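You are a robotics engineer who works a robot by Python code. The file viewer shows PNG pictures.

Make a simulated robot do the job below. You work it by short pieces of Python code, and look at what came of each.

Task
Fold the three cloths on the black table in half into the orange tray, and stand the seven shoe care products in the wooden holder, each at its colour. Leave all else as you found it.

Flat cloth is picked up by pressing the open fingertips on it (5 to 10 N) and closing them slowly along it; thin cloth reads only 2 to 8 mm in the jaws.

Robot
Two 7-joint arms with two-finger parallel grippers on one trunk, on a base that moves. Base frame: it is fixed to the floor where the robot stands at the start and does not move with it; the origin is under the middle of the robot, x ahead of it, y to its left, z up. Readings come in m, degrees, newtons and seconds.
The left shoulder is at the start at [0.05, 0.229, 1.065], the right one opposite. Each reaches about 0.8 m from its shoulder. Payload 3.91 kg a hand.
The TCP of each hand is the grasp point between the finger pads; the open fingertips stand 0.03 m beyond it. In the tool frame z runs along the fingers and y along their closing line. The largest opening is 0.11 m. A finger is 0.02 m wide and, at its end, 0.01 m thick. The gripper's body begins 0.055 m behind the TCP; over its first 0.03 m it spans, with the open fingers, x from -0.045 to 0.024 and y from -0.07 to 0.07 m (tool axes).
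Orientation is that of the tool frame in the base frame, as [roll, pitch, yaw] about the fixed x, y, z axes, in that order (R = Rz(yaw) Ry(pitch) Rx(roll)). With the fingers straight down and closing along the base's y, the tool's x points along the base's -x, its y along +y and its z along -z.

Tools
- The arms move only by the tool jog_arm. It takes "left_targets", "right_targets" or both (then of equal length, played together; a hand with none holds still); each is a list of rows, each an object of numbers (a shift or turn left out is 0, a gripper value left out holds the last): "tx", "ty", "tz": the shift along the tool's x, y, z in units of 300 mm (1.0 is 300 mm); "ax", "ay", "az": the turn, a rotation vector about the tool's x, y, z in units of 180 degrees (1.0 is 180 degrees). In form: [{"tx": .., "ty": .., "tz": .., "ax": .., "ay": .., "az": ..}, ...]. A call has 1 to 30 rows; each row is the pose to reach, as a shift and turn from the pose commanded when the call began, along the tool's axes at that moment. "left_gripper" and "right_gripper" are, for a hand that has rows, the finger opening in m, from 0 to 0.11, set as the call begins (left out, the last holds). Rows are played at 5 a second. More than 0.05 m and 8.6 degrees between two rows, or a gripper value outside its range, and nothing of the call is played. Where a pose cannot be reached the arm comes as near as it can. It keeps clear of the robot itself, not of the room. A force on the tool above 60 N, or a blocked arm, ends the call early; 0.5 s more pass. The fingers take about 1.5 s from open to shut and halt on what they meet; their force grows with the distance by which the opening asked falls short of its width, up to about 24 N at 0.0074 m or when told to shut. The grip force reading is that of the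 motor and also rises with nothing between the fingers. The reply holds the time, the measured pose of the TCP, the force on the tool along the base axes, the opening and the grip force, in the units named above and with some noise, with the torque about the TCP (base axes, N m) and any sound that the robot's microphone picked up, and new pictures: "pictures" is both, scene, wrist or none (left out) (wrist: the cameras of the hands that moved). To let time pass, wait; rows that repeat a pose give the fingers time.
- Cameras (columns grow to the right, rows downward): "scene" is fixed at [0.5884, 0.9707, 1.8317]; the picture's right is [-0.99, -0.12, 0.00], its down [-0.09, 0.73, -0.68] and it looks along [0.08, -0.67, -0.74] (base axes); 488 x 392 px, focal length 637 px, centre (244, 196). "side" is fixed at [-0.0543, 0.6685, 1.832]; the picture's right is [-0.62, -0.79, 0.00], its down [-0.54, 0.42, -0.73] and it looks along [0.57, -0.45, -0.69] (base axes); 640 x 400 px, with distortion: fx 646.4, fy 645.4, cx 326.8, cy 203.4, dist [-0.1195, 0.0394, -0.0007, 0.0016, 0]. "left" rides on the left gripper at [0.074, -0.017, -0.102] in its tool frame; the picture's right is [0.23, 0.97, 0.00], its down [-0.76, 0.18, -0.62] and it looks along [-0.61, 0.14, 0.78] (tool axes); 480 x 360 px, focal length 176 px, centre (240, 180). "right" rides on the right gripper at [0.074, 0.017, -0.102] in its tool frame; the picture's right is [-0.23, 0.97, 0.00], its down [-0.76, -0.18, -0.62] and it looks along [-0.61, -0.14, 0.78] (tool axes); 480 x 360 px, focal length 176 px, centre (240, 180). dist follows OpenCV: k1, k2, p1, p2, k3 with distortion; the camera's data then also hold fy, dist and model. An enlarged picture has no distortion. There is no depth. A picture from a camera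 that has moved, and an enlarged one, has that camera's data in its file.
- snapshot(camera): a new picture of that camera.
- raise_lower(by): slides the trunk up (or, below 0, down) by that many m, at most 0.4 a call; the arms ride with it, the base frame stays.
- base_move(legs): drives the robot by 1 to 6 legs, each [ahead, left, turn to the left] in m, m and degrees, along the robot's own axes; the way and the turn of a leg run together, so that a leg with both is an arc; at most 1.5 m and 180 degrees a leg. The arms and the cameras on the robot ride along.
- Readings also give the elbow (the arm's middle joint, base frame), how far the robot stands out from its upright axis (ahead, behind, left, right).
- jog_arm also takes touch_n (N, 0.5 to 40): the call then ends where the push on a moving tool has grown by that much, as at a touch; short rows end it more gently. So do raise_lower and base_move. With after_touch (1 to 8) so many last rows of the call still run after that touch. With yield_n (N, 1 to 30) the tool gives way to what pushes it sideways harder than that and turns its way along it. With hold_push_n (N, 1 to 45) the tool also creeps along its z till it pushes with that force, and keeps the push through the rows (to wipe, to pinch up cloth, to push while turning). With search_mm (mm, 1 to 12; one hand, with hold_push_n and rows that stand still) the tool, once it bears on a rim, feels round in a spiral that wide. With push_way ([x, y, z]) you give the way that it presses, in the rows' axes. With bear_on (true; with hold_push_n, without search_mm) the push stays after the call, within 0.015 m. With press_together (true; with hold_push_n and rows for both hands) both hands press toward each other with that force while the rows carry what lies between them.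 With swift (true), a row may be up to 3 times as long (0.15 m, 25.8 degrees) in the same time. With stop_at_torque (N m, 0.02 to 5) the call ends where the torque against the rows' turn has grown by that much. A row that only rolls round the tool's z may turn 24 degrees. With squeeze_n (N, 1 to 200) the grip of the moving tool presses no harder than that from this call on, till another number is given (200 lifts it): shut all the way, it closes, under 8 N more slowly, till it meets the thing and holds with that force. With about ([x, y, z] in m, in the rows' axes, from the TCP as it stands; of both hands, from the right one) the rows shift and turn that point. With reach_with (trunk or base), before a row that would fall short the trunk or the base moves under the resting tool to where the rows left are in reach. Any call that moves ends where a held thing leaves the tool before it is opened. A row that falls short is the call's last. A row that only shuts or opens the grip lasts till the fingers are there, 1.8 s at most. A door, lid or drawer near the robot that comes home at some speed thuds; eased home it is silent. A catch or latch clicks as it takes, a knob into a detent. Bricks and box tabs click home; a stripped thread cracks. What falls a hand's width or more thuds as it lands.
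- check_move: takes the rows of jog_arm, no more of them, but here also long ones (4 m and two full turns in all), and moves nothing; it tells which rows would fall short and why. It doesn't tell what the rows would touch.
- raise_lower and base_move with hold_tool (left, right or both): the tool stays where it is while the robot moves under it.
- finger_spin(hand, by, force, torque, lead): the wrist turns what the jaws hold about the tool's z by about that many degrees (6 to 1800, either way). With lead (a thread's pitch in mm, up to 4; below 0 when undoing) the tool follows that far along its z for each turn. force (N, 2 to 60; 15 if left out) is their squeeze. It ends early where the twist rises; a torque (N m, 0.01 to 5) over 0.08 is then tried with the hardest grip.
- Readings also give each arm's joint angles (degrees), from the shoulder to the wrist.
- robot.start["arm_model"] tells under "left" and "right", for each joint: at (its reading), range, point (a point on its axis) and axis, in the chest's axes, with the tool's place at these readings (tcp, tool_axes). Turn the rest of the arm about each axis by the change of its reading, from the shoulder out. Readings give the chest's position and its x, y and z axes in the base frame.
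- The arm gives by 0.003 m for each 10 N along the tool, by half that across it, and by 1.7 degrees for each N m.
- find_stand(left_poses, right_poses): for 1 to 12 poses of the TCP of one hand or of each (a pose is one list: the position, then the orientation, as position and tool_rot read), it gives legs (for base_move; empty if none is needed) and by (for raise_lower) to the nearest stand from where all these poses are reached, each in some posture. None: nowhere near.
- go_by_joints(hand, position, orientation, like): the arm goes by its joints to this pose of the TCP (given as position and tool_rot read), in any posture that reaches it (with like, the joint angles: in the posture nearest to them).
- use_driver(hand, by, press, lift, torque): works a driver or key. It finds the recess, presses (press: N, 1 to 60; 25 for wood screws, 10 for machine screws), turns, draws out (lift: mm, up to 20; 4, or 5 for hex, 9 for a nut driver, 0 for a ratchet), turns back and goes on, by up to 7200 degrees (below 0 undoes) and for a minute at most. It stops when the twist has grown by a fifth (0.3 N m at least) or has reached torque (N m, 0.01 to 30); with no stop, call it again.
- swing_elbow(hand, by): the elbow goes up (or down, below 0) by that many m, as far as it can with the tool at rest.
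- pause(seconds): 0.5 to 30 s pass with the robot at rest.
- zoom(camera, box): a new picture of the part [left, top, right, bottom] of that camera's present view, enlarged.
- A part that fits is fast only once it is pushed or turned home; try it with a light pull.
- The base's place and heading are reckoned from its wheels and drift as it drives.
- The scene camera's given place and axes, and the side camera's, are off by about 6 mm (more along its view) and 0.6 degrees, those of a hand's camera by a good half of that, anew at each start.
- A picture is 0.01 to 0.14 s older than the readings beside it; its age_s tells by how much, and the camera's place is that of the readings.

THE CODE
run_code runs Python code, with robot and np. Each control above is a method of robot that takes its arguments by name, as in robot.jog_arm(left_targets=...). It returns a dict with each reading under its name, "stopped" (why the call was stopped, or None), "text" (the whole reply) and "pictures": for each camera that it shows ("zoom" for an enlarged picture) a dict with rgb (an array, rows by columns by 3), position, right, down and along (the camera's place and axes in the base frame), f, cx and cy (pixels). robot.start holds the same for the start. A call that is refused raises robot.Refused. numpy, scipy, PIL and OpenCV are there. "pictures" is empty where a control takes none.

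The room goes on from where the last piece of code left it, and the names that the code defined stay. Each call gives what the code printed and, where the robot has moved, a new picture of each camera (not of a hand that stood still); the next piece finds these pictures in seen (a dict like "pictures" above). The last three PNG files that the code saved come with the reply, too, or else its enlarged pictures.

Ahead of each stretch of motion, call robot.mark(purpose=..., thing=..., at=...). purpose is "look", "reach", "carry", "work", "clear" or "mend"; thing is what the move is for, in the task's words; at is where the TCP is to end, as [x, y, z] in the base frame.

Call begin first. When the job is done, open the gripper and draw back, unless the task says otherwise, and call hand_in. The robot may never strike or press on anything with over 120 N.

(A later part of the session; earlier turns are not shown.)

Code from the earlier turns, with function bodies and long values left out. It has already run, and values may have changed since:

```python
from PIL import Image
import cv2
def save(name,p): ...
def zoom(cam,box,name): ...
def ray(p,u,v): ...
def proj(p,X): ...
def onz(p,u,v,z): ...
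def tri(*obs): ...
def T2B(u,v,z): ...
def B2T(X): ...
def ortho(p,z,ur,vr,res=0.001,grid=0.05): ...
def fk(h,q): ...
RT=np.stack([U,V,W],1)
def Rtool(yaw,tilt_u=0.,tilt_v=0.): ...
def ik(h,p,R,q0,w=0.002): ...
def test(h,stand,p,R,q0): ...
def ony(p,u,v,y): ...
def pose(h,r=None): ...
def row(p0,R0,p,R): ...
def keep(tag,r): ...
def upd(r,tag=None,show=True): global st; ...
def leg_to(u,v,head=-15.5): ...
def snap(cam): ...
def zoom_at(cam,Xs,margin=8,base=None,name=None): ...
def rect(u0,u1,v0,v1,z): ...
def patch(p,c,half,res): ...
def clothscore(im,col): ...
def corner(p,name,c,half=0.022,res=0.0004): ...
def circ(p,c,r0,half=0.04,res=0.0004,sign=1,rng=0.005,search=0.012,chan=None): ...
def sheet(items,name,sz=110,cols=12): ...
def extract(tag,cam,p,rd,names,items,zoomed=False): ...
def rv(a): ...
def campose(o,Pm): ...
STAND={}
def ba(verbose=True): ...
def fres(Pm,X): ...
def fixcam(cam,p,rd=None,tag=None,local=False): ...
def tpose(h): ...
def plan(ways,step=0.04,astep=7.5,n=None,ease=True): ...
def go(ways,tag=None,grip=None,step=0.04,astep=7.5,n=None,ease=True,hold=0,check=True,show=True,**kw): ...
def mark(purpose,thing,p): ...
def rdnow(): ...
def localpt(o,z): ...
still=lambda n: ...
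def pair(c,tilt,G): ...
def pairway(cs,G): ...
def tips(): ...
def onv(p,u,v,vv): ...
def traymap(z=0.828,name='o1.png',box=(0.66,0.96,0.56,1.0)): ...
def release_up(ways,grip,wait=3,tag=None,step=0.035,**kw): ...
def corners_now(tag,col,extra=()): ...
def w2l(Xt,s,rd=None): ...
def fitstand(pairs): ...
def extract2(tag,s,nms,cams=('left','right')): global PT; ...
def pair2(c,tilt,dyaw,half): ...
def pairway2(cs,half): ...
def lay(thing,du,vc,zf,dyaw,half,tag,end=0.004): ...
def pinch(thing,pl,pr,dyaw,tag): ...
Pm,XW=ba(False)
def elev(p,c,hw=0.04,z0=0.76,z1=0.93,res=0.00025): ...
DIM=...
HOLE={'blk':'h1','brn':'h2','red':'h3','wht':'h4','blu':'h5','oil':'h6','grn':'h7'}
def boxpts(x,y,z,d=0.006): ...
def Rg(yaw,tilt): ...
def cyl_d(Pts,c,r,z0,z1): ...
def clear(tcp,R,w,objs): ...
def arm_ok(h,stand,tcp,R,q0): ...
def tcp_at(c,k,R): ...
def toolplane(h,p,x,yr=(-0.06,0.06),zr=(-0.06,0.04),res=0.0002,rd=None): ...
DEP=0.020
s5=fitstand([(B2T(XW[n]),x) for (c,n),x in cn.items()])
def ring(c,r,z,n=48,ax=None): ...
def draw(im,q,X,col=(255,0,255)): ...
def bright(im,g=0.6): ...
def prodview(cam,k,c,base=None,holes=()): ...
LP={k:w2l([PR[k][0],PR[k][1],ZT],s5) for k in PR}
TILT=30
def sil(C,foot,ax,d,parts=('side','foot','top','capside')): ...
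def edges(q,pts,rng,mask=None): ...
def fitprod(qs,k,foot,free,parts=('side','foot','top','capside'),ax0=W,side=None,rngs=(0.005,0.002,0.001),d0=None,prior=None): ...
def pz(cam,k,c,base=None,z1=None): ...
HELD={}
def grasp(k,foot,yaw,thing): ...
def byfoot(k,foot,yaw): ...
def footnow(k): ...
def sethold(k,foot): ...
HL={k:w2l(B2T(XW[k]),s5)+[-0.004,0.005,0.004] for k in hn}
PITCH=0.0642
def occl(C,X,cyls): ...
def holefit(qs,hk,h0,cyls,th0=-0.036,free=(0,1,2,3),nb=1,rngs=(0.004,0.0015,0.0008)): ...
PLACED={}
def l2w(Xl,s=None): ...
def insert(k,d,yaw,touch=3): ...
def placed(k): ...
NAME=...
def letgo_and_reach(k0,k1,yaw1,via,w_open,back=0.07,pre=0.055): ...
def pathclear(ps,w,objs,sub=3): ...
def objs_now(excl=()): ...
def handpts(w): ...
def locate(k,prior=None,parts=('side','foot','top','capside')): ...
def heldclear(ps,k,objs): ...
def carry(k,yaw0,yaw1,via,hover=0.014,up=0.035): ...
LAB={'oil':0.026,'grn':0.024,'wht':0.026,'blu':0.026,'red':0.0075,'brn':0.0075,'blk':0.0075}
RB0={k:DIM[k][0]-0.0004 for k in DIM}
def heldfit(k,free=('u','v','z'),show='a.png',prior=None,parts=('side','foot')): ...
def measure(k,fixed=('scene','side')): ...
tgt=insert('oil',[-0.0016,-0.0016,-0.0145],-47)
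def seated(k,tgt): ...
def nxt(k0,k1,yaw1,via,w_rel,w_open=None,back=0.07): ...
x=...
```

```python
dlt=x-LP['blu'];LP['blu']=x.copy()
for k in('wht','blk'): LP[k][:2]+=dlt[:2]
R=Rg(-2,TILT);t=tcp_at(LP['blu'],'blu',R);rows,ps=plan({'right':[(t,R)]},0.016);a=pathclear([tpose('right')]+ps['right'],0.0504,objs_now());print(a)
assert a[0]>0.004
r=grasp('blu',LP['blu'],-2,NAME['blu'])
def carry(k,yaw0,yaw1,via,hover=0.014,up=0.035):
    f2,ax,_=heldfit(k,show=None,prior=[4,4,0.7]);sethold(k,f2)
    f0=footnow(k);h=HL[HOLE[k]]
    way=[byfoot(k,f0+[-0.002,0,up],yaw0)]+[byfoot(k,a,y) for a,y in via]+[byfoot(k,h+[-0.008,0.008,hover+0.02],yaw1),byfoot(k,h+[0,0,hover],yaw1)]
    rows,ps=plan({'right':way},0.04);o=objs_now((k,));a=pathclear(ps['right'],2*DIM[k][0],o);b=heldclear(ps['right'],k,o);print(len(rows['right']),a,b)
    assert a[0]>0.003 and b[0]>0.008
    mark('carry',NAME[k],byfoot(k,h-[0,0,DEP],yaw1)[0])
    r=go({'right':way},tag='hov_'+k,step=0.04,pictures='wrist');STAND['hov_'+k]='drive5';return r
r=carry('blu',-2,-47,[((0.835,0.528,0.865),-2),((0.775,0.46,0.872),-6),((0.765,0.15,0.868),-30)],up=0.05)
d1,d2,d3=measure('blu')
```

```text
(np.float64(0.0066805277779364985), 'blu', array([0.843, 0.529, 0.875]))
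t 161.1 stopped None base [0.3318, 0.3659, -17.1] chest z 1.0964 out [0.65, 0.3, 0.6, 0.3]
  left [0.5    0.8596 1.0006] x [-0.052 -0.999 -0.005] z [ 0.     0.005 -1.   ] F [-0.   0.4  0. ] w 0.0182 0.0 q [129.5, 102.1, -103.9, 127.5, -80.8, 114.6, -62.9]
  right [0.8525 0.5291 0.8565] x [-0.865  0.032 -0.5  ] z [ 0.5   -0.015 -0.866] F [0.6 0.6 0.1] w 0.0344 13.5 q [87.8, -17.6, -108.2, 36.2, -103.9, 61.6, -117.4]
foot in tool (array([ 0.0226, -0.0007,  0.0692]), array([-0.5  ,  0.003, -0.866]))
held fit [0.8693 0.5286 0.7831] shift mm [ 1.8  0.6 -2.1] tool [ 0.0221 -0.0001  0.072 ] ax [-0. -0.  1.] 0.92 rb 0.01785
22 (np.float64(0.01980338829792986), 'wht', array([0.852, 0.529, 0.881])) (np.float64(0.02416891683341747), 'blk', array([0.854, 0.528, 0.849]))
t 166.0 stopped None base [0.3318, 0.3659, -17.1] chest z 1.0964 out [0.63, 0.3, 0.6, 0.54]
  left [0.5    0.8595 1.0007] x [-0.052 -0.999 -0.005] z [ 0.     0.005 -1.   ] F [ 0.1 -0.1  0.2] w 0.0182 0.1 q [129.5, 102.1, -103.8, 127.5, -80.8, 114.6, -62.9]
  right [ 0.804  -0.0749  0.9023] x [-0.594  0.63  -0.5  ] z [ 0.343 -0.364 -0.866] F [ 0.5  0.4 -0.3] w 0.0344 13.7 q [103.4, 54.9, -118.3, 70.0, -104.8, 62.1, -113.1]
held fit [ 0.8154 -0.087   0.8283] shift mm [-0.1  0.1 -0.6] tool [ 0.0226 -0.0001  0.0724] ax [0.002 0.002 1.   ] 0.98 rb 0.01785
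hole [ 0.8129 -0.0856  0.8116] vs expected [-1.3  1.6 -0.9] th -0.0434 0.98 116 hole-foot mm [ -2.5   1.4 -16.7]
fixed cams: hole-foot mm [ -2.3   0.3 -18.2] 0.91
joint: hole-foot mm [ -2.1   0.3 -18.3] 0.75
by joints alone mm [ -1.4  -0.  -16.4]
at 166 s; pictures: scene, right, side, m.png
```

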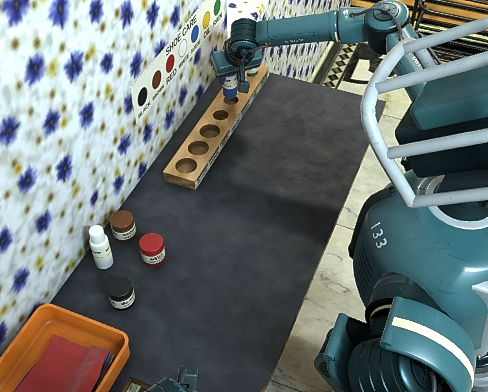

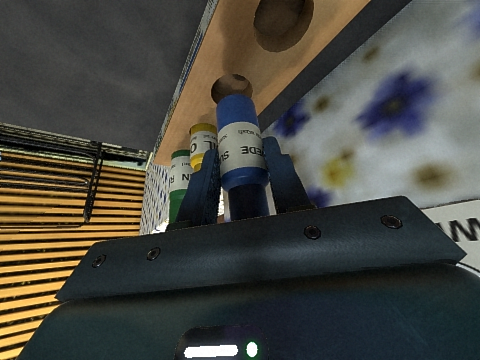

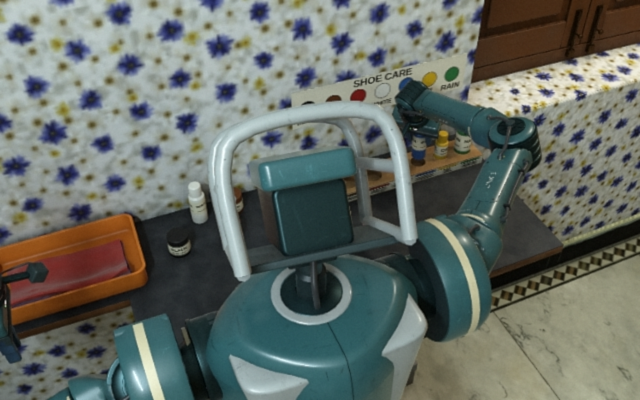

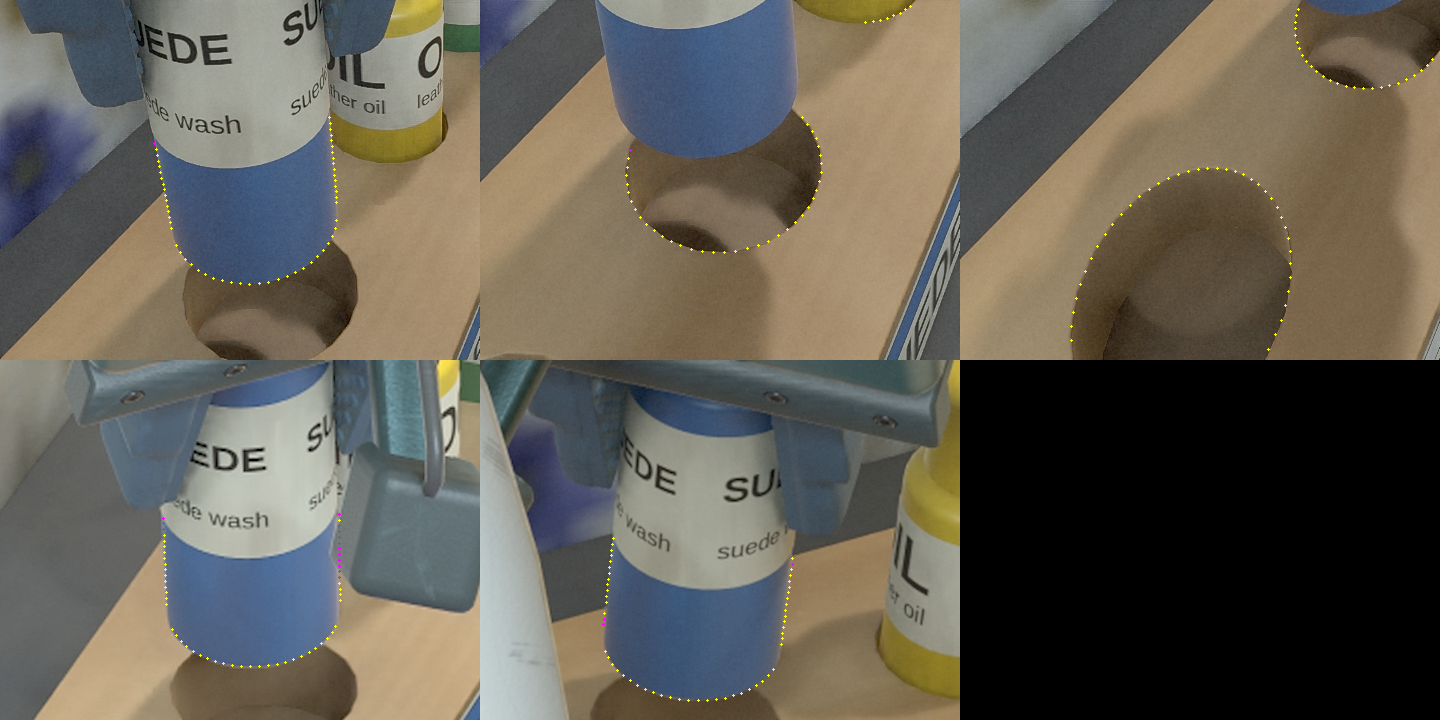

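```python
tgt=insert('blu',[-0.0023,0.0006,-0.0177],-47)
if seated('blu',tgt):
    nxt('blu','wht',-2,[((0.75,0.10,0.968),-28),((0.775,0.37,0.962),-6)],0.054)
    x=locate('wht')
```

```text
t 168.5 stopped stopped in row 9 (right hand): the force on the tool changed by as much as was asked; the commanded pose now lies on the row's line, as far along as the tool got base [0.3318, 0.3659, -17.1] chest z 1.0964 out [0.63, 0.3, 0.6, 0.54]
  left [0.4999 0.8595 1.0005] x [-0.051 -0.999 -0.005] z [-0.001  0.005 -1.   ] F [0.1 0.1 0.2] w 0.0182 0.0 q [129.5, 102.1, -103.8, 127.5, -80.8, 114.6, -62.9]
  right [ 0.8022 -0.0746  0.865 ] x [-0.583  0.638 -0.503] z [ 0.347 -0.364 -0.864] F [0.3 0.4 0.7] w 0.0344 13.5 q [99.0, 54.6, -118.7, 69.6, -106.9, 58.0, -109.7]
foot [ 0.8142 -0.0868  0.7917] below the rim mm 19.5 off mm [ 1.  -0.2] torque [-0.0123  0.007  -0.02  ]
rows 19
(np.float64(0.008545469545722623), 'blu', array([ 0.794, -0.066,  0.886])) (np.float64(0.018876772635797987), 'wht', array([0.828, 0.464, 0.904]))
t 170.4 stopped None base [0.3318, 0.3659, -17.1] chest z 1.0964 out [0.61, 0.3, 0.6, 0.55]
  left [0.5    0.8595 1.0006] x [-0.052 -0.999 -0.005] z [-0.001  0.005 -1.   ] F [0.3 0.1 0. ] w 0.0182 0.1 q [129.5, 102.1, -103.8, 127.5, -80.8, 114.6, -62.9]
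  right [ 0.7776 -0.0493  0.9257] x [-0.583  0.637 -0.505] z [ 0.349 -0.365 -0.863] F [0.4 0.3 0.2] w 0.0543 0.0 q [107.7, 59.6, -117.1, 82.1, -108.7, 68.2, -106.7]
t 174.2 stopped None base [0.3318, 0.3659, -17.1] chest z 1.0961 out [0.63, 0.3, 0.6, 0.3]
  left [0.5    0.8595 1.0006] x [-0.052 -0.999 -0.005] z [ 0.     0.005 -1.   ] F [0.1 0.  0. ] w 0.0182 0.1 q [129.5, 102.1, -103.8, 127.5, -80.8, 114.7, -62.9]
  right [0.8271 0.4642 0.9017] x [-0.867  0.033 -0.497] z [ 0.497 -0.021 -0.868] F [0.6 0.3 0.3] w 0.0543 0.0 q [97.0, 0.3, -107.4, 65.6, -105.3, 65.9, -107.4]
wht at [0.8716 0.4623 0.7855] shift mm [1.2 0.1 0.5] 0.76
at 174 s; pictures: scene, right, side, a.png
```

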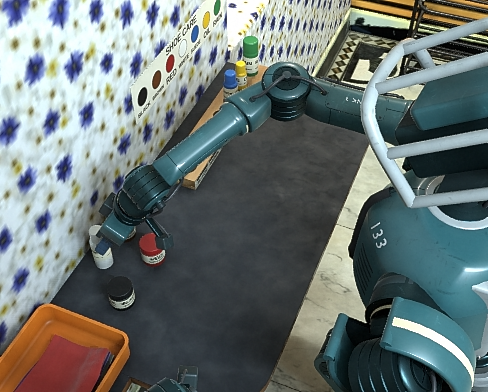

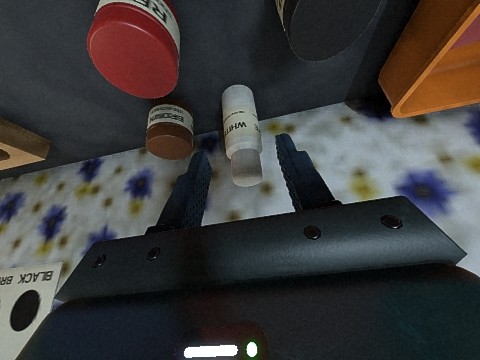

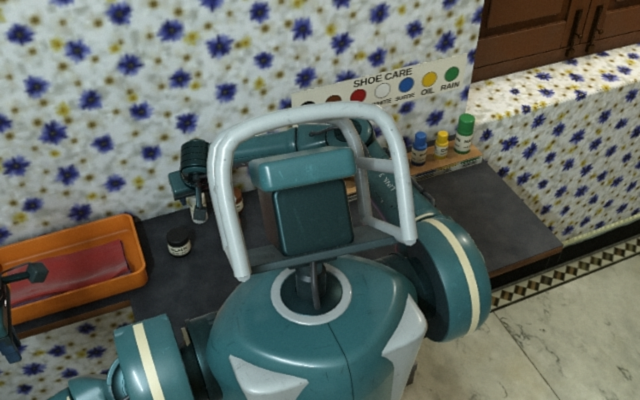

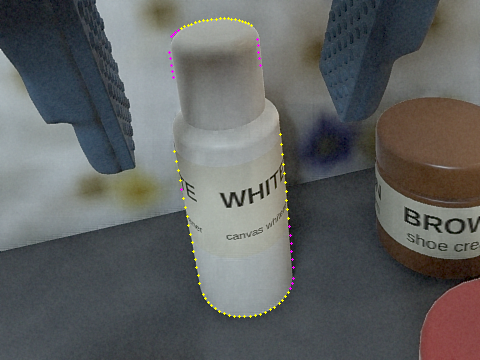

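```python
LP['wht']=x.copy();LP['wht'][2]=0.785
r=grasp('wht',LP['wht'],-2,NAME['wht'])
r=carry('wht',-2,-47,[((0.852,0.44,0.868),-4),((0.81,0.20,0.87),-28)],up=0.055)
d1,d2,d3=measure('wht',('scene',))
```

```text
t 177.6 stopped None base [0.3318, 0.3659, -17.1] chest z 1.0961 out [0.66, 0.3, 0.6, 0.3]
  left [0.4999 0.8595 1.0006] x [-0.052 -0.999 -0.005] z [ 0.     0.005 -1.   ] F [0.3 0.1 0. ] w 0.0182 0.1 q [129.5, 102.1, -103.8, 127.5, -80.8, 114.7, -62.9]
  right [0.8571 0.4628 0.8564] x [-0.866  0.027 -0.498] z [ 0.498 -0.014 -0.867] F [0.6 0.5 0.7] w 0.0347 13.6 q [90.6, -3.8, -108.8, 53.2, -106.1, 60.4, -113.7]
foot in tool (array([ 0.023 , -0.0002,  0.0691]), array([-0.4985,  0.0015, -0.8669]))
held fit [0.8728 0.4621 0.7839] shift mm [ 1.3 -0.2 -1.1] tool [ 0.0225 -0.0003  0.0707] ax [-0.  0.  1.] 1.0 rb 0.01786
17 (np.float64(0.025783240567477536), 'blu', array([ 0.806, -0.011,  0.898])) (np.float64(0.027690201248896536), 'blu', array([ 0.817, -0.023,  0.826]))
t 181.4 stopped None base [0.3318, 0.3659, -17.1] chest z 1.0967 out [0.63, 0.3, 0.6, 0.53]
  left [0.5001 0.8595 1.0006] x [-0.052 -0.999 -0.005] z [ 0.     0.005 -1.   ] F [0.1 0.2 0.2] w 0.0182 0.0 q [129.5, 102.1, -103.9, 127.5, -80.9, 114.6, -62.9]
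  right [ 0.8062 -0.0114  0.8995] x [-0.591  0.632 -0.502] z [ 0.345 -0.364 -0.865] F [ 0.4  0.4 -0.6] w 0.0347 13.5 q [102.8, 51.7, -116.7, 77.3, -108.6, 66.4, -102.5]
held fit [ 0.817  -0.0228  0.8265] shift mm [ 0.   0.4 -0.5] tool [ 0.023  -0.0001  0.071 ] ax [-0.003  0.002  1.   ] 1.0 rb 0.01786
hole [ 0.8144 -0.0216  0.812 ] vs expected [-2.1  1.1  0.3] th -0.042 0.95 121 hole-foot mm [ -2.6   1.2 -14.5]
joint: hole-foot mm [ -2.6   1.1 -14.7] 0.93
by joints alone mm [ -0.5   0.5 -15.3]
at 181 s; pictures: scene, right, side, m.png
```

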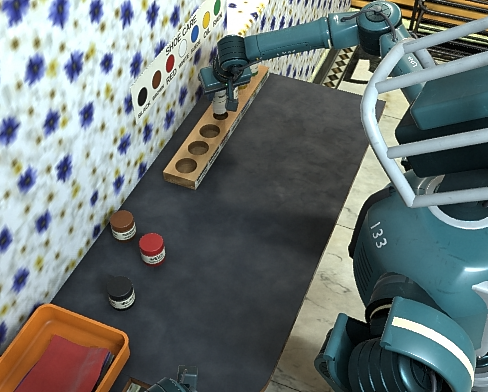

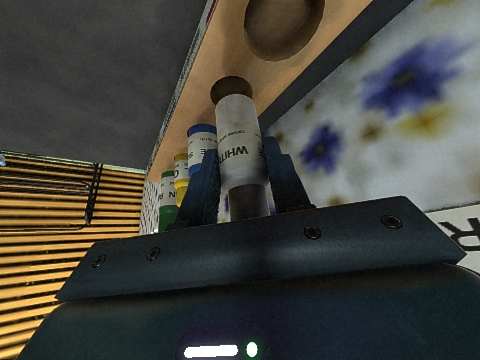

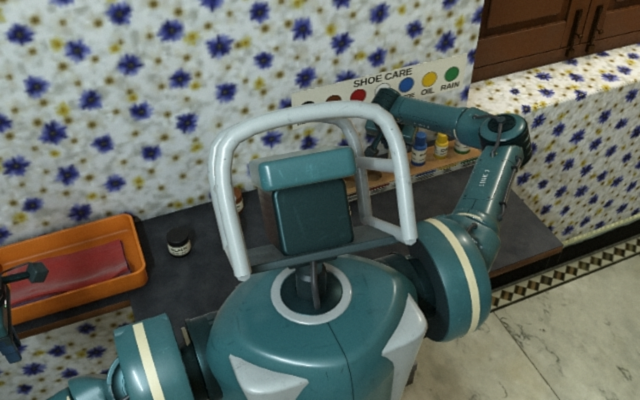

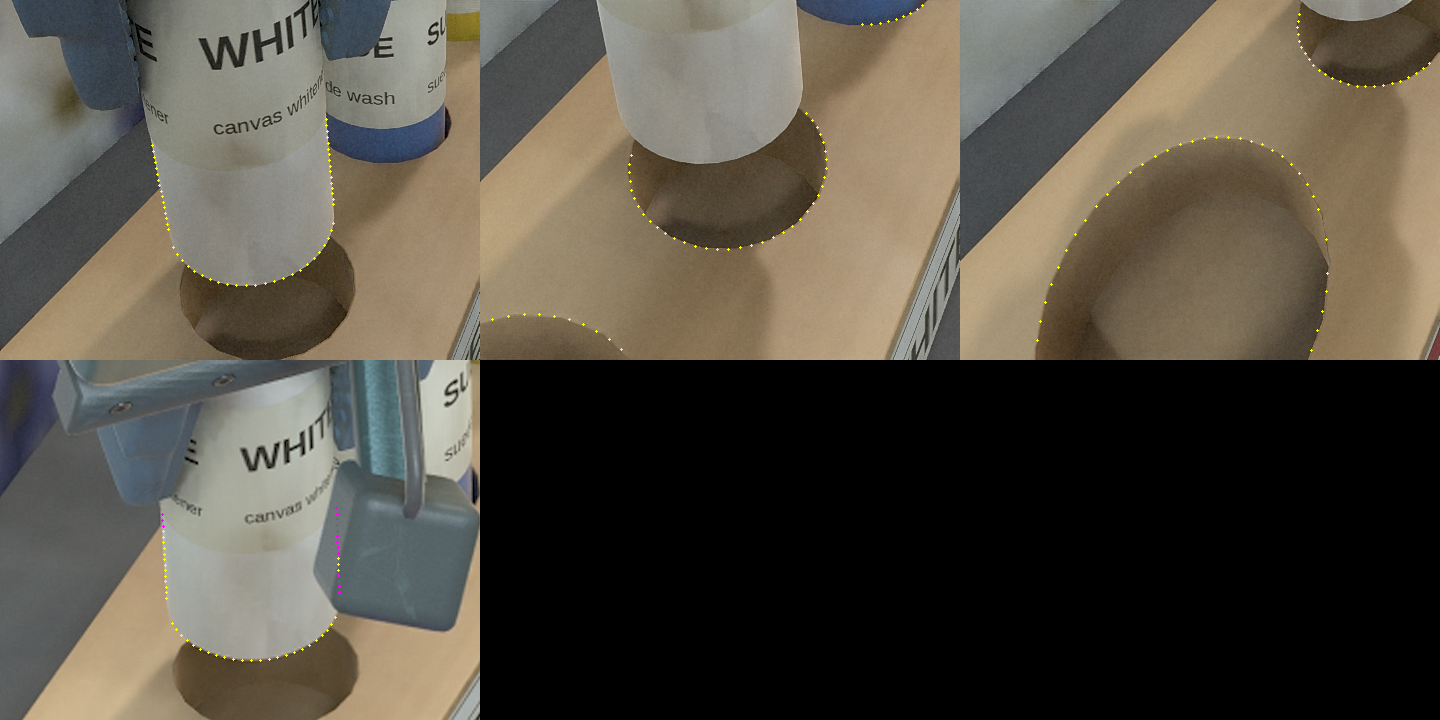

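```python
tgt=insert('wht',[-0.0025,0.0009,-0.015],-47)
if seated('wht',tgt):
    for k in('red','brn'): LP[k][:2]+=[-0.001,0]
    nxt('wht','red',-12,[((0.735,0.20,0.945),-30)],0.054,0.074)
    x=locate('red')
```

```text
t 183.7 stopped stopped in row 8 (right hand): the force on the tool changed by as much as was asked; the commanded pose now lies on the row's line, as far along as the tool got base [0.3318, 0.3659, -17.1] chest z 1.0963 out [0.63, 0.3, 0.6, 0.53]
  left [0.4999 0.8595 1.0005] x [-0.052 -0.999 -0.005] z [-0.001  0.005 -1.   ] F [0.5 0.2 0.2] w 0.0182 0.0 q [129.5, 102.1, -103.8, 127.5, -80.8, 114.6, -62.9]
  right [ 0.8043 -0.0104  0.8643] x [-0.59   0.633 -0.502] z [ 0.345 -0.364 -0.865] F [0.2 0.4 0.5] w 0.0347 13.8 q [100.1, 50.8, -119.2, 76.8, -110.0, 62.2, -99.5]
foot [ 0.8152 -0.0222  0.7918] below the rim mm 20.2 off mm [0.7 0. ] torque [-0.0396  0.0305 -0.03  ]
rows 16
(np.float64(0.009007019769787874), 'wht', array([ 0.796, -0.002,  0.885])) (np.float64(0.033091138194750555), 'red', array([0.742, 0.425, 0.888]))
t 185.6 stopped None base [0.3318, 0.3659, -17.1] chest z 1.0964 out [0.61, 0.3, 0.6, 0.54]
  left [0.5    0.8595 1.0006] x [-0.052 -0.999 -0.005] z [-0.001  0.005 -1.   ] F [0.  0.2 0.1] w 0.0182 0.1 q [129.5, 102.1, -103.8, 127.5, -80.8, 114.6, -62.9]
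  right [0.7795 0.0156 0.9247] x [-0.59   0.633 -0.502] z [ 0.341 -0.368 -0.865] F [0.2 0.1 0.2] w 0.0535 0.1 q [107.9, 54.4, -117.3, 87.7, -109.5, 72.3, -97.0]
t 189.1 stopped None base [0.3318, 0.3659, -17.1] chest z 1.0969 out [0.55, 0.3, 0.6, 0.32]
  left [0.5    0.8596 1.0006] x [-0.052 -0.999 -0.005] z [ 0.     0.005 -1.   ] F [-0.1  0.3 -0.2] w 0.0182 0.1 q [129.5, 102.1, -103.9, 127.5, -80.9, 114.5, -62.9]
  right [0.743  0.4256 0.8895] x [-0.85   0.179 -0.495] z [ 0.484 -0.104 -0.869] F [0.6 0.4 0.2] w 0.0736 0.1 q [99.5, 9.8, -108.9, 91.9, -111.7, 74.7, -81.8]
red at [0.7828 0.4148 0.7842] shift mm [-0.3 -1.9 -0.8] 0.94
at 189 s; pictures: scene, right, side, a.png
```

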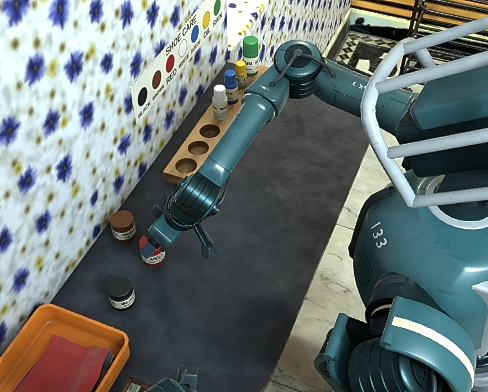

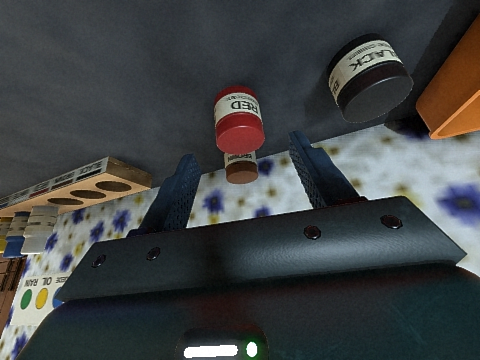

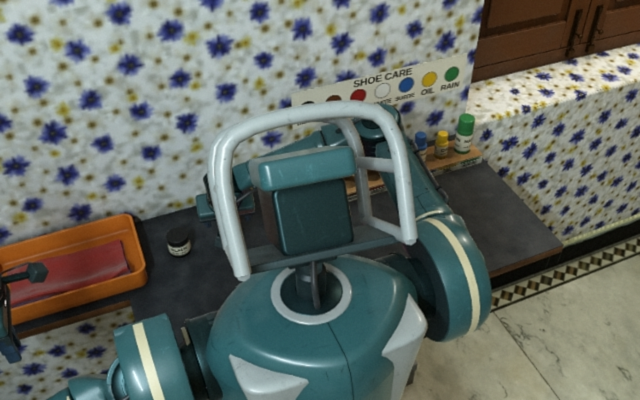

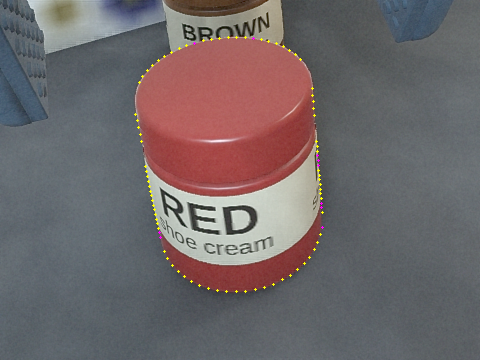

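```python
def heldfit(k,free=('u','v','z'),show='a.png',prior=None,parts=None):
    jar=k in('red','brn','blk');parts=parts or (('side','foot','top') if jar else ('side','foot'))
    p,Rm=tpose('right');foot=p+Rm@HELD[k][0];ax0=Rm@HELD[k][1]
    q=pz('right',k,foot,z1=0.055 if jar else 0.035)
    x,ax,ims,g=fitprod([q],k,foot,free,parts=parts,ax0=ax0,d0=(RB0[k],DIM[k][1],LAB[k],DIM[k][3]),rngs=(0.003,0.0015,0.001),prior=prior)
    print('held fit',x[:3],'shift mm',((x[:3]-foot)*1000).round(1),'tool',(Rm.T@(x[:3]-p)).round(4),'ax',ax.round(3),round(g,2))
    if show: Image.fromarray(ims[0][::-1,::-1]).save(show)
    return x[:3],ax,ims[0][::-1,::-1]
LP['red']=x.copy()
r=grasp('red',LP['red'],-12,NAME['red'])
r=carry('red',-12,-48,[((0.78,0.33,0.85),-20),((0.795,0.15,0.855),-40)],up=0.035)
d1,d2,d3=measure('red',('scene',))
```

```text
t 192.8 stopped None base [0.3318, 0.3659, -17.1] chest z 1.0969 out [0.57, 0.3, 0.6, 0.32]
  left [0.4999 0.8595 1.0006] x [-0.052 -0.999 -0.005] z [ 0.     0.005 -1.   ] F [-0.3  0.3  0.1] w 0.0182 0.2 q [129.5, 102.1, -103.9, 127.5, -80.9, 114.6, -62.9]
  right [0.768  0.4182 0.8393] x [-0.846  0.183 -0.502] z [ 0.491 -0.101 -0.865] F [0.4 0.4 0.3] w 0.047 13.6 q [93.9, 8.6, -112.2, 85.0, -116.3, 69.0, -83.2]
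foot in tool (array([ 0.0144, -0.0005,  0.0553]), array([-0.5015,  0.0045, -0.8651]))
held fit [0.7824 0.4153 0.7847] shift mm [-0.4  0.5  0.5] tool [ 0.0146 -0.0001  0.0546] ax [-0. -0.  1.] 0.83
13 (np.float64(0.020304669872174774), 'wht', array([0.808, 0.053, 0.88 ])) (np.float64(0.02163848618987889), 'wht', array([0.817, 0.042, 0.826]))
t 195.8 stopped None base [0.3318, 0.3659, -17.1] chest z 1.0971 out [0.64, 0.3, 0.6, 0.51]
  left [0.5001 0.8595 1.0006] x [-0.052 -0.999 -0.005] z [ 0.     0.005 -1.   ] F [-0.3  0.4  0. ] w 0.0182 0.1 q [129.5, 102.2, -103.9, 127.5, -80.9, 114.5, -62.9]
  right [0.8077 0.0517 0.8801] x [-0.573  0.65  -0.5  ] z [ 0.338 -0.368 -0.866] F [ 0.5  0.1 -1. ] w 0.047 14.0 q [99.7, 46.3, -115.1, 81.0, -111.6, 69.4, -91.2]
held fit [0.8179 0.0415 0.8248] shift mm [ 0.1  0.4 -0.7] tool [0.0152 0.0002 0.0551] ax [-0.002 -0.004  1.   ] 0.9
hole [0.8158 0.0422 0.8117] vs expected [-1.7  0.3 -0.1] th -0.0399 0.92 110 hole-foot mm [ -2.1   0.7 -13.1]
joint: hole-foot mm [ -3.1   1.6 -12.1] 0.8
by joints alone mm [ -0.3   0.9 -13.7]
at 196 s; pictures: scene, right, side, m.png
```

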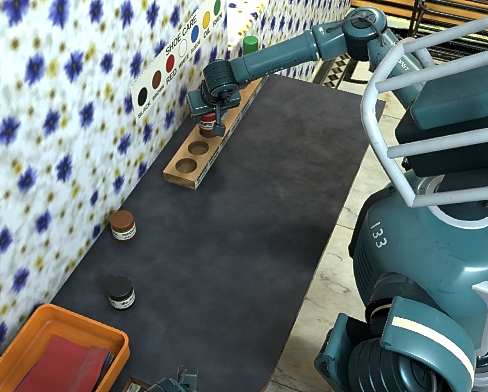

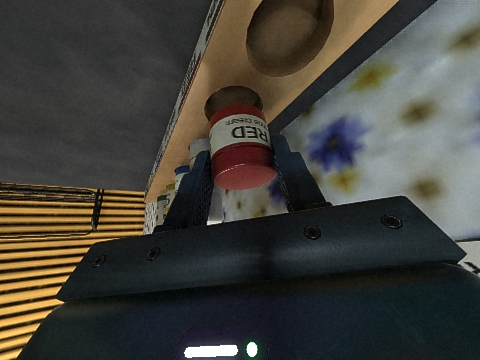

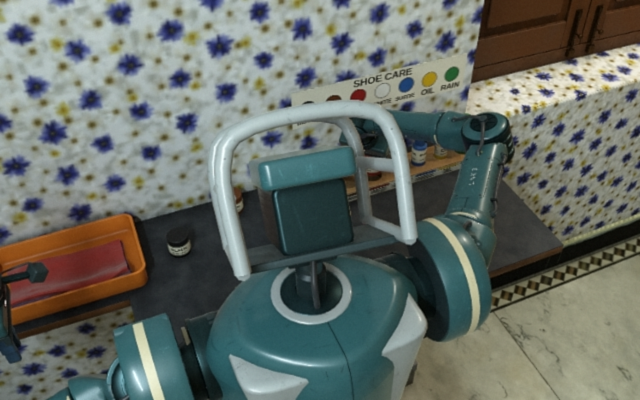

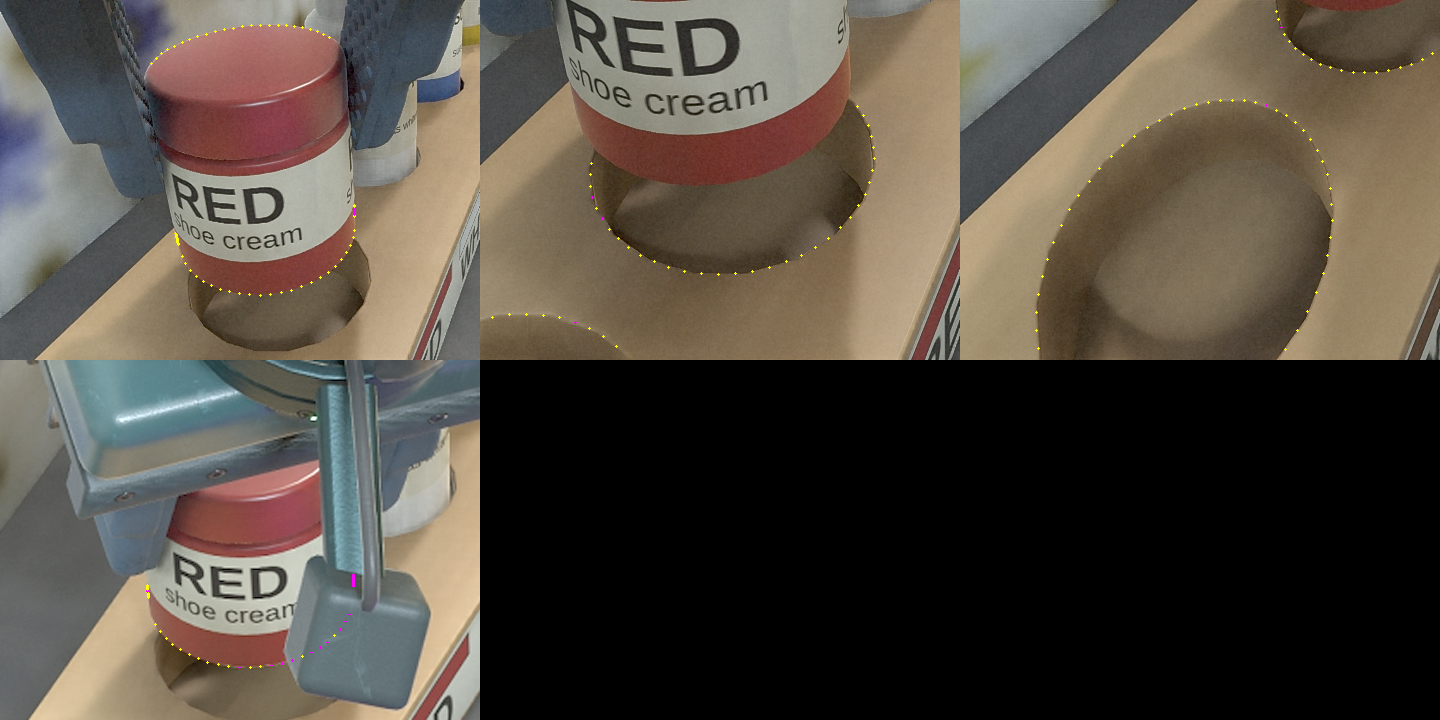

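```python
tgt=insert('red',[-0.0022,0.0008,-0.0131],-48)
if seated('red',tgt):
    nxt('red','brn',-8,[((0.775,0.22,0.925),-28)],0.063,0.074,back=0.06)
    x=locate('brn')
```

```text
t 198.1 stopped stopped in row 8 (right hand): the force on the tool changed by as much as was asked; the commanded pose now lies on the row's line, as far along as the tool got base [0.3319, 0.3659, -17.1] chest z 1.0962 out [0.63, 0.3, 0.6, 0.51]
  left [0.4998 0.8595 1.0005] x [-0.051 -0.999 -0.005] z [-0.001  0.005 -1.   ] F [-0.1  0.1  0. ] w 0.0182 0.0 q [129.5, 102.1, -103.8, 127.5, -80.8, 114.6, -62.9]
  right [0.8052 0.0529 0.848 ] x [-0.581  0.639 -0.505] z [ 0.34  -0.373 -0.863] F [0.7 0.6 0.7] w 0.047 14.1 q [97.4, 45.1, -117.7, 80.4, -113.3, 66.0, -88.9]
foot [0.8152 0.0418 0.7935] below the rim mm 18.9 off mm [-0.4 -0.1] torque [-0.0214  0.0771 -0.06  ]
rows 13
(np.float64(0.007713990114660412), 'red', array([0.797, 0.061, 0.869])) (np.float64(0.03309113819475047), 'brn', array([0.826, 0.388, 0.888]))
t 200.0 stopped None base [0.3318, 0.3659, -17.1] chest z 1.0962 out [0.62, 0.3, 0.6, 0.52]
  left [0.5    0.8595 1.0006] x [-0.052 -0.999 -0.005] z [-0.001  0.005 -1.   ] F [-0.1  0.2  0.2] w 0.0182 0.1 q [129.5, 102.1, -103.8, 127.5, -80.8, 114.6, -62.9]
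  right [0.7844 0.0761 0.8997] x [-0.582  0.638 -0.505] z [ 0.339 -0.374 -0.863] F [0.3 0.3 0. ] w 0.063 0.1 q [103.7, 47.6, -115.9, 89.6, -111.9, 74.0, -86.8]
t 202.9 stopped None base [0.3318, 0.3659, -17.1] chest z 1.097 out [0.63, 0.3, 0.6, 0.34]
  left [0.4999 0.8595 1.0007] x [-0.052 -0.999 -0.005] z [ 0.     0.005 -1.   ] F [0.  0.2 0.1] w 0.0182 0.0 q [129.4, 102.2, -103.9, 127.5, -80.9, 114.5, -62.9]
  right [0.827  0.3882 0.8889] x [-0.857  0.127 -0.5  ] z [ 0.495 -0.071 -0.866] F [0.8 0.1 0.6] w 0.0739 0.1 q [96.4, 11.5, -108.1, 75.3, -109.8, 66.5, -101.8]
brn at [0.8687 0.3821 0.7845] shift mm [ 0.7 -0.4 -0.5] 0.91
at 203 s; pictures: scene, right, side, a.png
```

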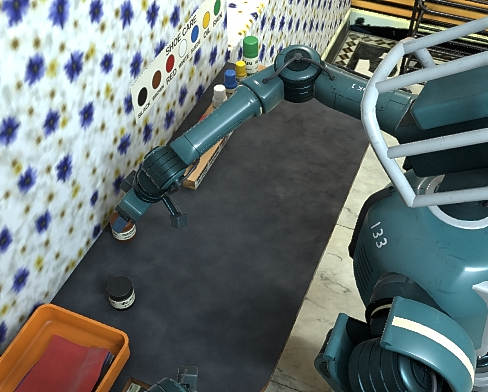

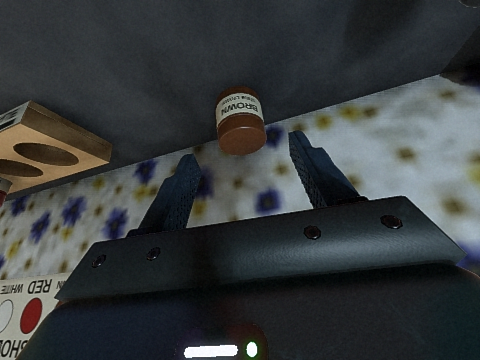

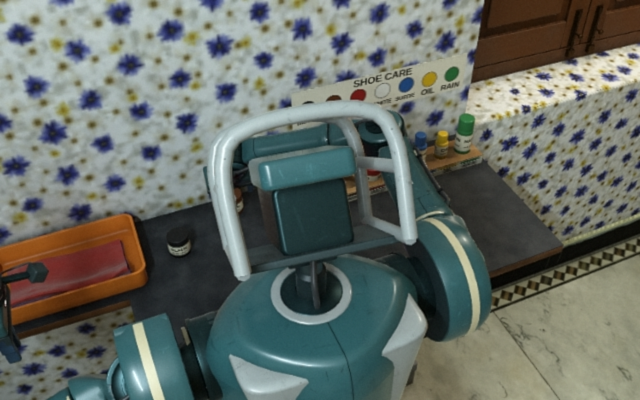

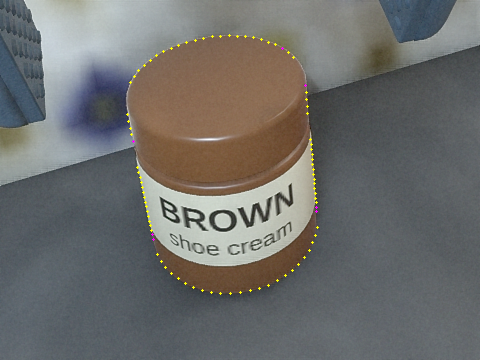

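```python
LP['brn']=x.copy()
r=grasp('brn',LP['brn'],-8,NAME['brn'])
r=carry('brn',-8,-50,[((0.835,0.30,0.852),-20),((0.812,0.19,0.856),-42)],up=0.035)
d1,d2,d3=measure('brn',())
```

```text
t 206.8 stopped None base [0.3318, 0.3659, -17.1] chest z 1.097 out [0.66, 0.3, 0.6, 0.33]
  left [0.5    0.8596 1.0006] x [-0.052 -0.999 -0.005] z [ 0.     0.005 -1.   ] F [-0.1  0.2 -0.1] w 0.0182 0.1 q [129.4, 102.2, -103.9, 127.5, -80.9, 114.5, -62.9]
  right [0.8542 0.3841 0.8393] x [-0.858  0.119 -0.5  ] z [ 0.496 -0.065 -0.866] F [0.6 0.2 0.4] w 0.0468 13.8 q [90.2, 8.1, -109.6, 64.7, -111.3, 60.5, -106.3]
foot in tool (array([ 0.0147, -0.0002,  0.0548]), array([-0.5  ,  0.003, -0.866]))
held fit [0.8682 0.3824 0.7852] shift mm [-0.5  0.3  0.7] tool [0.0148 0.     0.0539] ax [ 0. -0.  1.] 0.81
10 (np.float64(0.021291568820847675), 'red', array([0.808, 0.117, 0.882])) (np.float64(0.015599999999999992), 'red', array([0.817, 0.106, 0.827]))
t 209.2 stopped None base [0.3319, 0.3659, -17.1] chest z 1.0962 out [0.64, 0.3, 0.6, 0.48]
  left [0.5002 0.8596 1.0004] x [-0.052 -0.999 -0.005] z [-0.001  0.005 -1.   ] F [0.1 0.  0. ] w 0.0182 0.1 q [129.5, 102.1, -103.8, 127.5, -80.8, 114.6, -62.9]
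  right [0.8082 0.1165 0.8813] x [-0.555  0.664 -0.502] z [ 0.324 -0.383 -0.865] F [ 0.1  0.3 -0.9] w 0.0468 14.4 q [100.3, 38.7, -115.5, 82.6, -110.6, 74.0, -81.9]
held fit [0.8174 0.1064 0.8274] shift mm [0.  0.7 0.2] tool [0.0152 0.0004 0.0535] ax [-0.001  0.001  1.   ] 0.91
hole [0.8175 0.1061 0.8115] vs expected [-0.   0.1 -2. ] th -0.0401 0.94 110 hole-foot mm [  0.   -0.3 -15.8]
by joints alone mm [  0.1   0.2 -13.7]
at 209 s; pictures: scene, right, side, m.png
```

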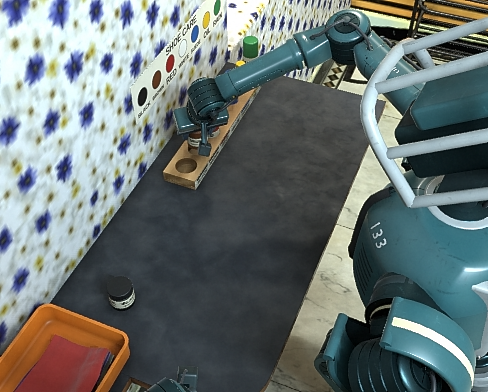

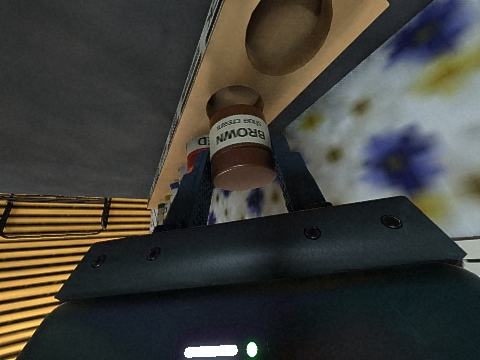

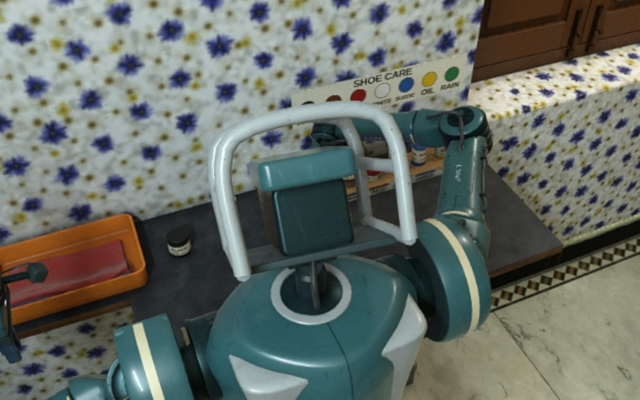

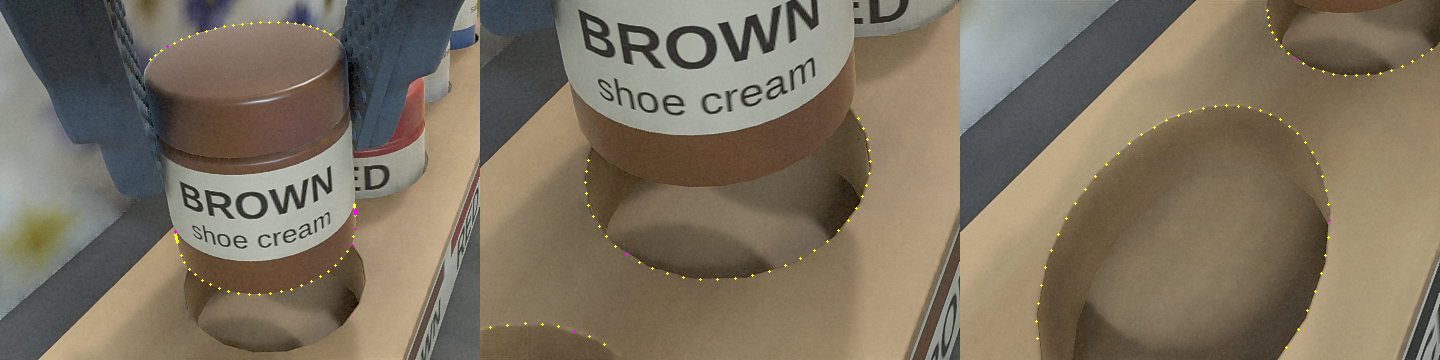

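```python
tgt=insert('brn',[-0.0006,0.0003,-0.0149],-50)
if seated('brn',tgt):
    nxt('brn','blk',-3,[((0.74,0.33,0.93),-22)],0.062,0.074,back=0.06)
    x=locate('blk')
```

```text
t 211.5 stopped stopped in row 8 (right hand): the force on the tool changed by as much as was asked; the commanded pose now lies on the row's line, as far along as the tool got base [0.3318, 0.3659, -17.1] chest z 1.0962 out [0.63, 0.3, 0.6, 0.48]
  left [0.4999 0.8595 1.0005] x [-0.051 -0.999 -0.005] z [-0.001  0.005 -1.   ] F [-0.   0.1  0. ] w 0.0182 0.1 q [129.5, 102.1, -103.8, 127.5, -80.8, 114.6, -62.9]
  right [0.8077 0.1167 0.8466] x [-0.554  0.663 -0.503] z [ 0.327 -0.383 -0.864] F [ 0.3  0.1 -0.1] w 0.0468 13.3 q [96.5, 37.8, -116.3, 81.2, -113.1, 71.0, -79.9]
foot [0.8171 0.1059 0.7925] below the rim mm 19.8 off mm [ 0.3 -0.1] torque [-0.015   0.0166 -0.01  ]
rows 16
(np.float64(0.006542941962677002), 'brn', array([0.8  , 0.125, 0.866])) (np.float64(0.03309113819475051), 'blk', array([0.748, 0.535, 0.888]))
t 213.4 stopped None base [0.3318, 0.3659, -17.1] chest z 1.0963 out [0.62, 0.3, 0.6, 0.48]
  left [0.5    0.8595 1.0006] x [-0.052 -0.999 -0.005] z [-0.001  0.005 -1.   ] F [ 0.  -0.1  0.2] w 0.0182 0.0 q [129.5, 102.1, -103.8, 127.5, -80.8, 114.6, -62.9]
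  right [0.7878 0.1396 0.8985] x [-0.556  0.663 -0.502] z [ 0.326 -0.381 -0.865] F [0.8 0.4 0.4] w 0.0619 0.1 q [102.4, 39.3, -114.2, 89.2, -110.6, 78.4, -77.8]
t 216.7 stopped None base [0.3318, 0.3659, -17.1] chest z 1.0969 out [0.55, 0.3, 0.6, 0.3]
  left [0.5    0.8595 1.0007] x [-0.052 -0.999 -0.005] z [ 0.     0.005 -1.   ] F [ 0.2 -0.4  0.1] w 0.0182 0.0 q [129.5, 102.1, -103.9, 127.5, -80.9, 114.5, -62.9]
  right [0.7501 0.5354 0.8882] x [-0.869  0.05  -0.492] z [ 0.492 -0.027 -0.87 ] F [0.4 0.1 0.3] w 0.0739 0.1 q [96.2, -7.3, -106.2, 73.4, -109.5, 72.5, -91.5]
blk at [0.7913 0.5316 0.7841] shift mm [ 0.7 -1.1 -0.9] 0.88
at 217 s; pictures: scene, right, side, a.png
```

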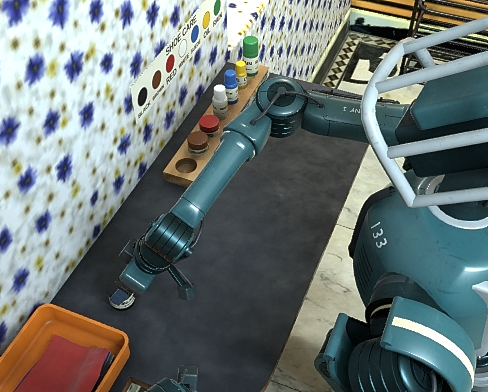

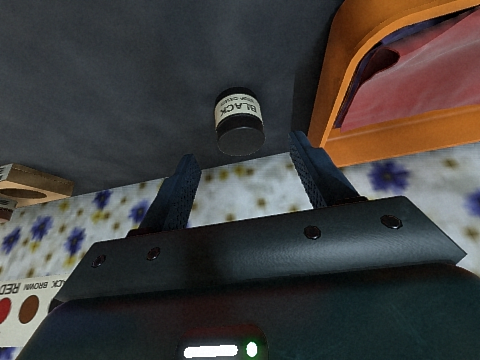

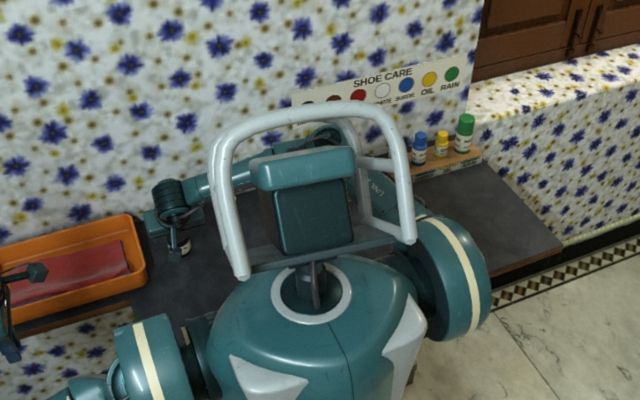

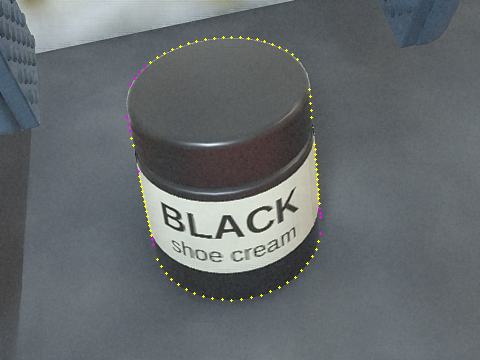

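```python
LP['blk']=x.copy()
r=grasp('blk',LP['blk'],-3,NAME['blk'])
r=carry('blk',-3,-50,[((0.79,0.44,0.848),-12),((0.80,0.26,0.855),-40)],up=0.032)
d1,d2,d3=measure('blk',())
```

```text
t 220.4 stopped None base [0.3318, 0.3659, -17.1] chest z 1.0969 out [0.58, 0.3, 0.6, 0.3]
  left [0.4998 0.8595 1.0006] x [-0.052 -0.999 -0.005] z [ 0.     0.005 -1.   ] F [ 0.4 -0.3  0.1] w 0.0182 0.1 q [129.4, 102.2, -103.9, 127.5, -80.9, 114.5, -62.9]
  right [0.7763 0.532  0.8398] x [-0.863  0.041 -0.503] z [ 0.502 -0.027 -0.864] F [ 0.8 -0.2  2.8] w 0.0473 13.5 q [90.4, -9.5, -109.9, 64.8, -112.6, 66.7, -94.7]
foot in tool (array([0.015 , 0.0005, 0.0557]), array([-0.503 , -0.003 , -0.8643]))
held fit [0.7911 0.5316 0.7841] shift mm [-0.2  0.1  0. ] tool [0.0152 0.0005 0.0556] ax [-0.  0.  1.] 0.78
12 (np.float64(0.023032949176366793), 'brn', array([0.81 , 0.181, 0.882])) (np.float64(0.015599999999999978), 'brn', array([0.819, 0.17 , 0.827]))
t 223.3 stopped None base [0.3318, 0.3659, -17.1] chest z 1.0959 out [0.63, 0.3, 0.6, 0.44]
  left [0.4999 0.8594 1.0008] x [-0.052 -0.999 -0.005] z [ 0.     0.005 -1.   ] F [0.1 0.1 0.3] w 0.0182 0.1 q [129.5, 102.1, -103.8, 127.5, -80.8, 114.7, -62.9]
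  right [0.8081 0.1809 0.8807] x [-0.556  0.66  -0.506] z [ 0.323 -0.389 -0.863] F [-0.1  0.1 -0.8] w 0.0473 14.1 q [99.6, 30.5, -114.6, 81.9, -109.5, 77.7, -75.7]
held fit [0.8179 0.1698 0.825 ] shift mm [-0.2  0.1 -0.1] tool [0.0154 0.0005 0.0555] ax [-0.002  0.003  1.   ] 0.75
hole [0.819  0.1698 0.811 ] vs expected [-0.3 -0.2 -1.5] th -0.036 1.0 37 hole-foot mm [  1.2   0.  -14. ]
by joints alone mm [  1.3   0.4 -12.6]
at 223 s; pictures: scene, right, side, m.png
```

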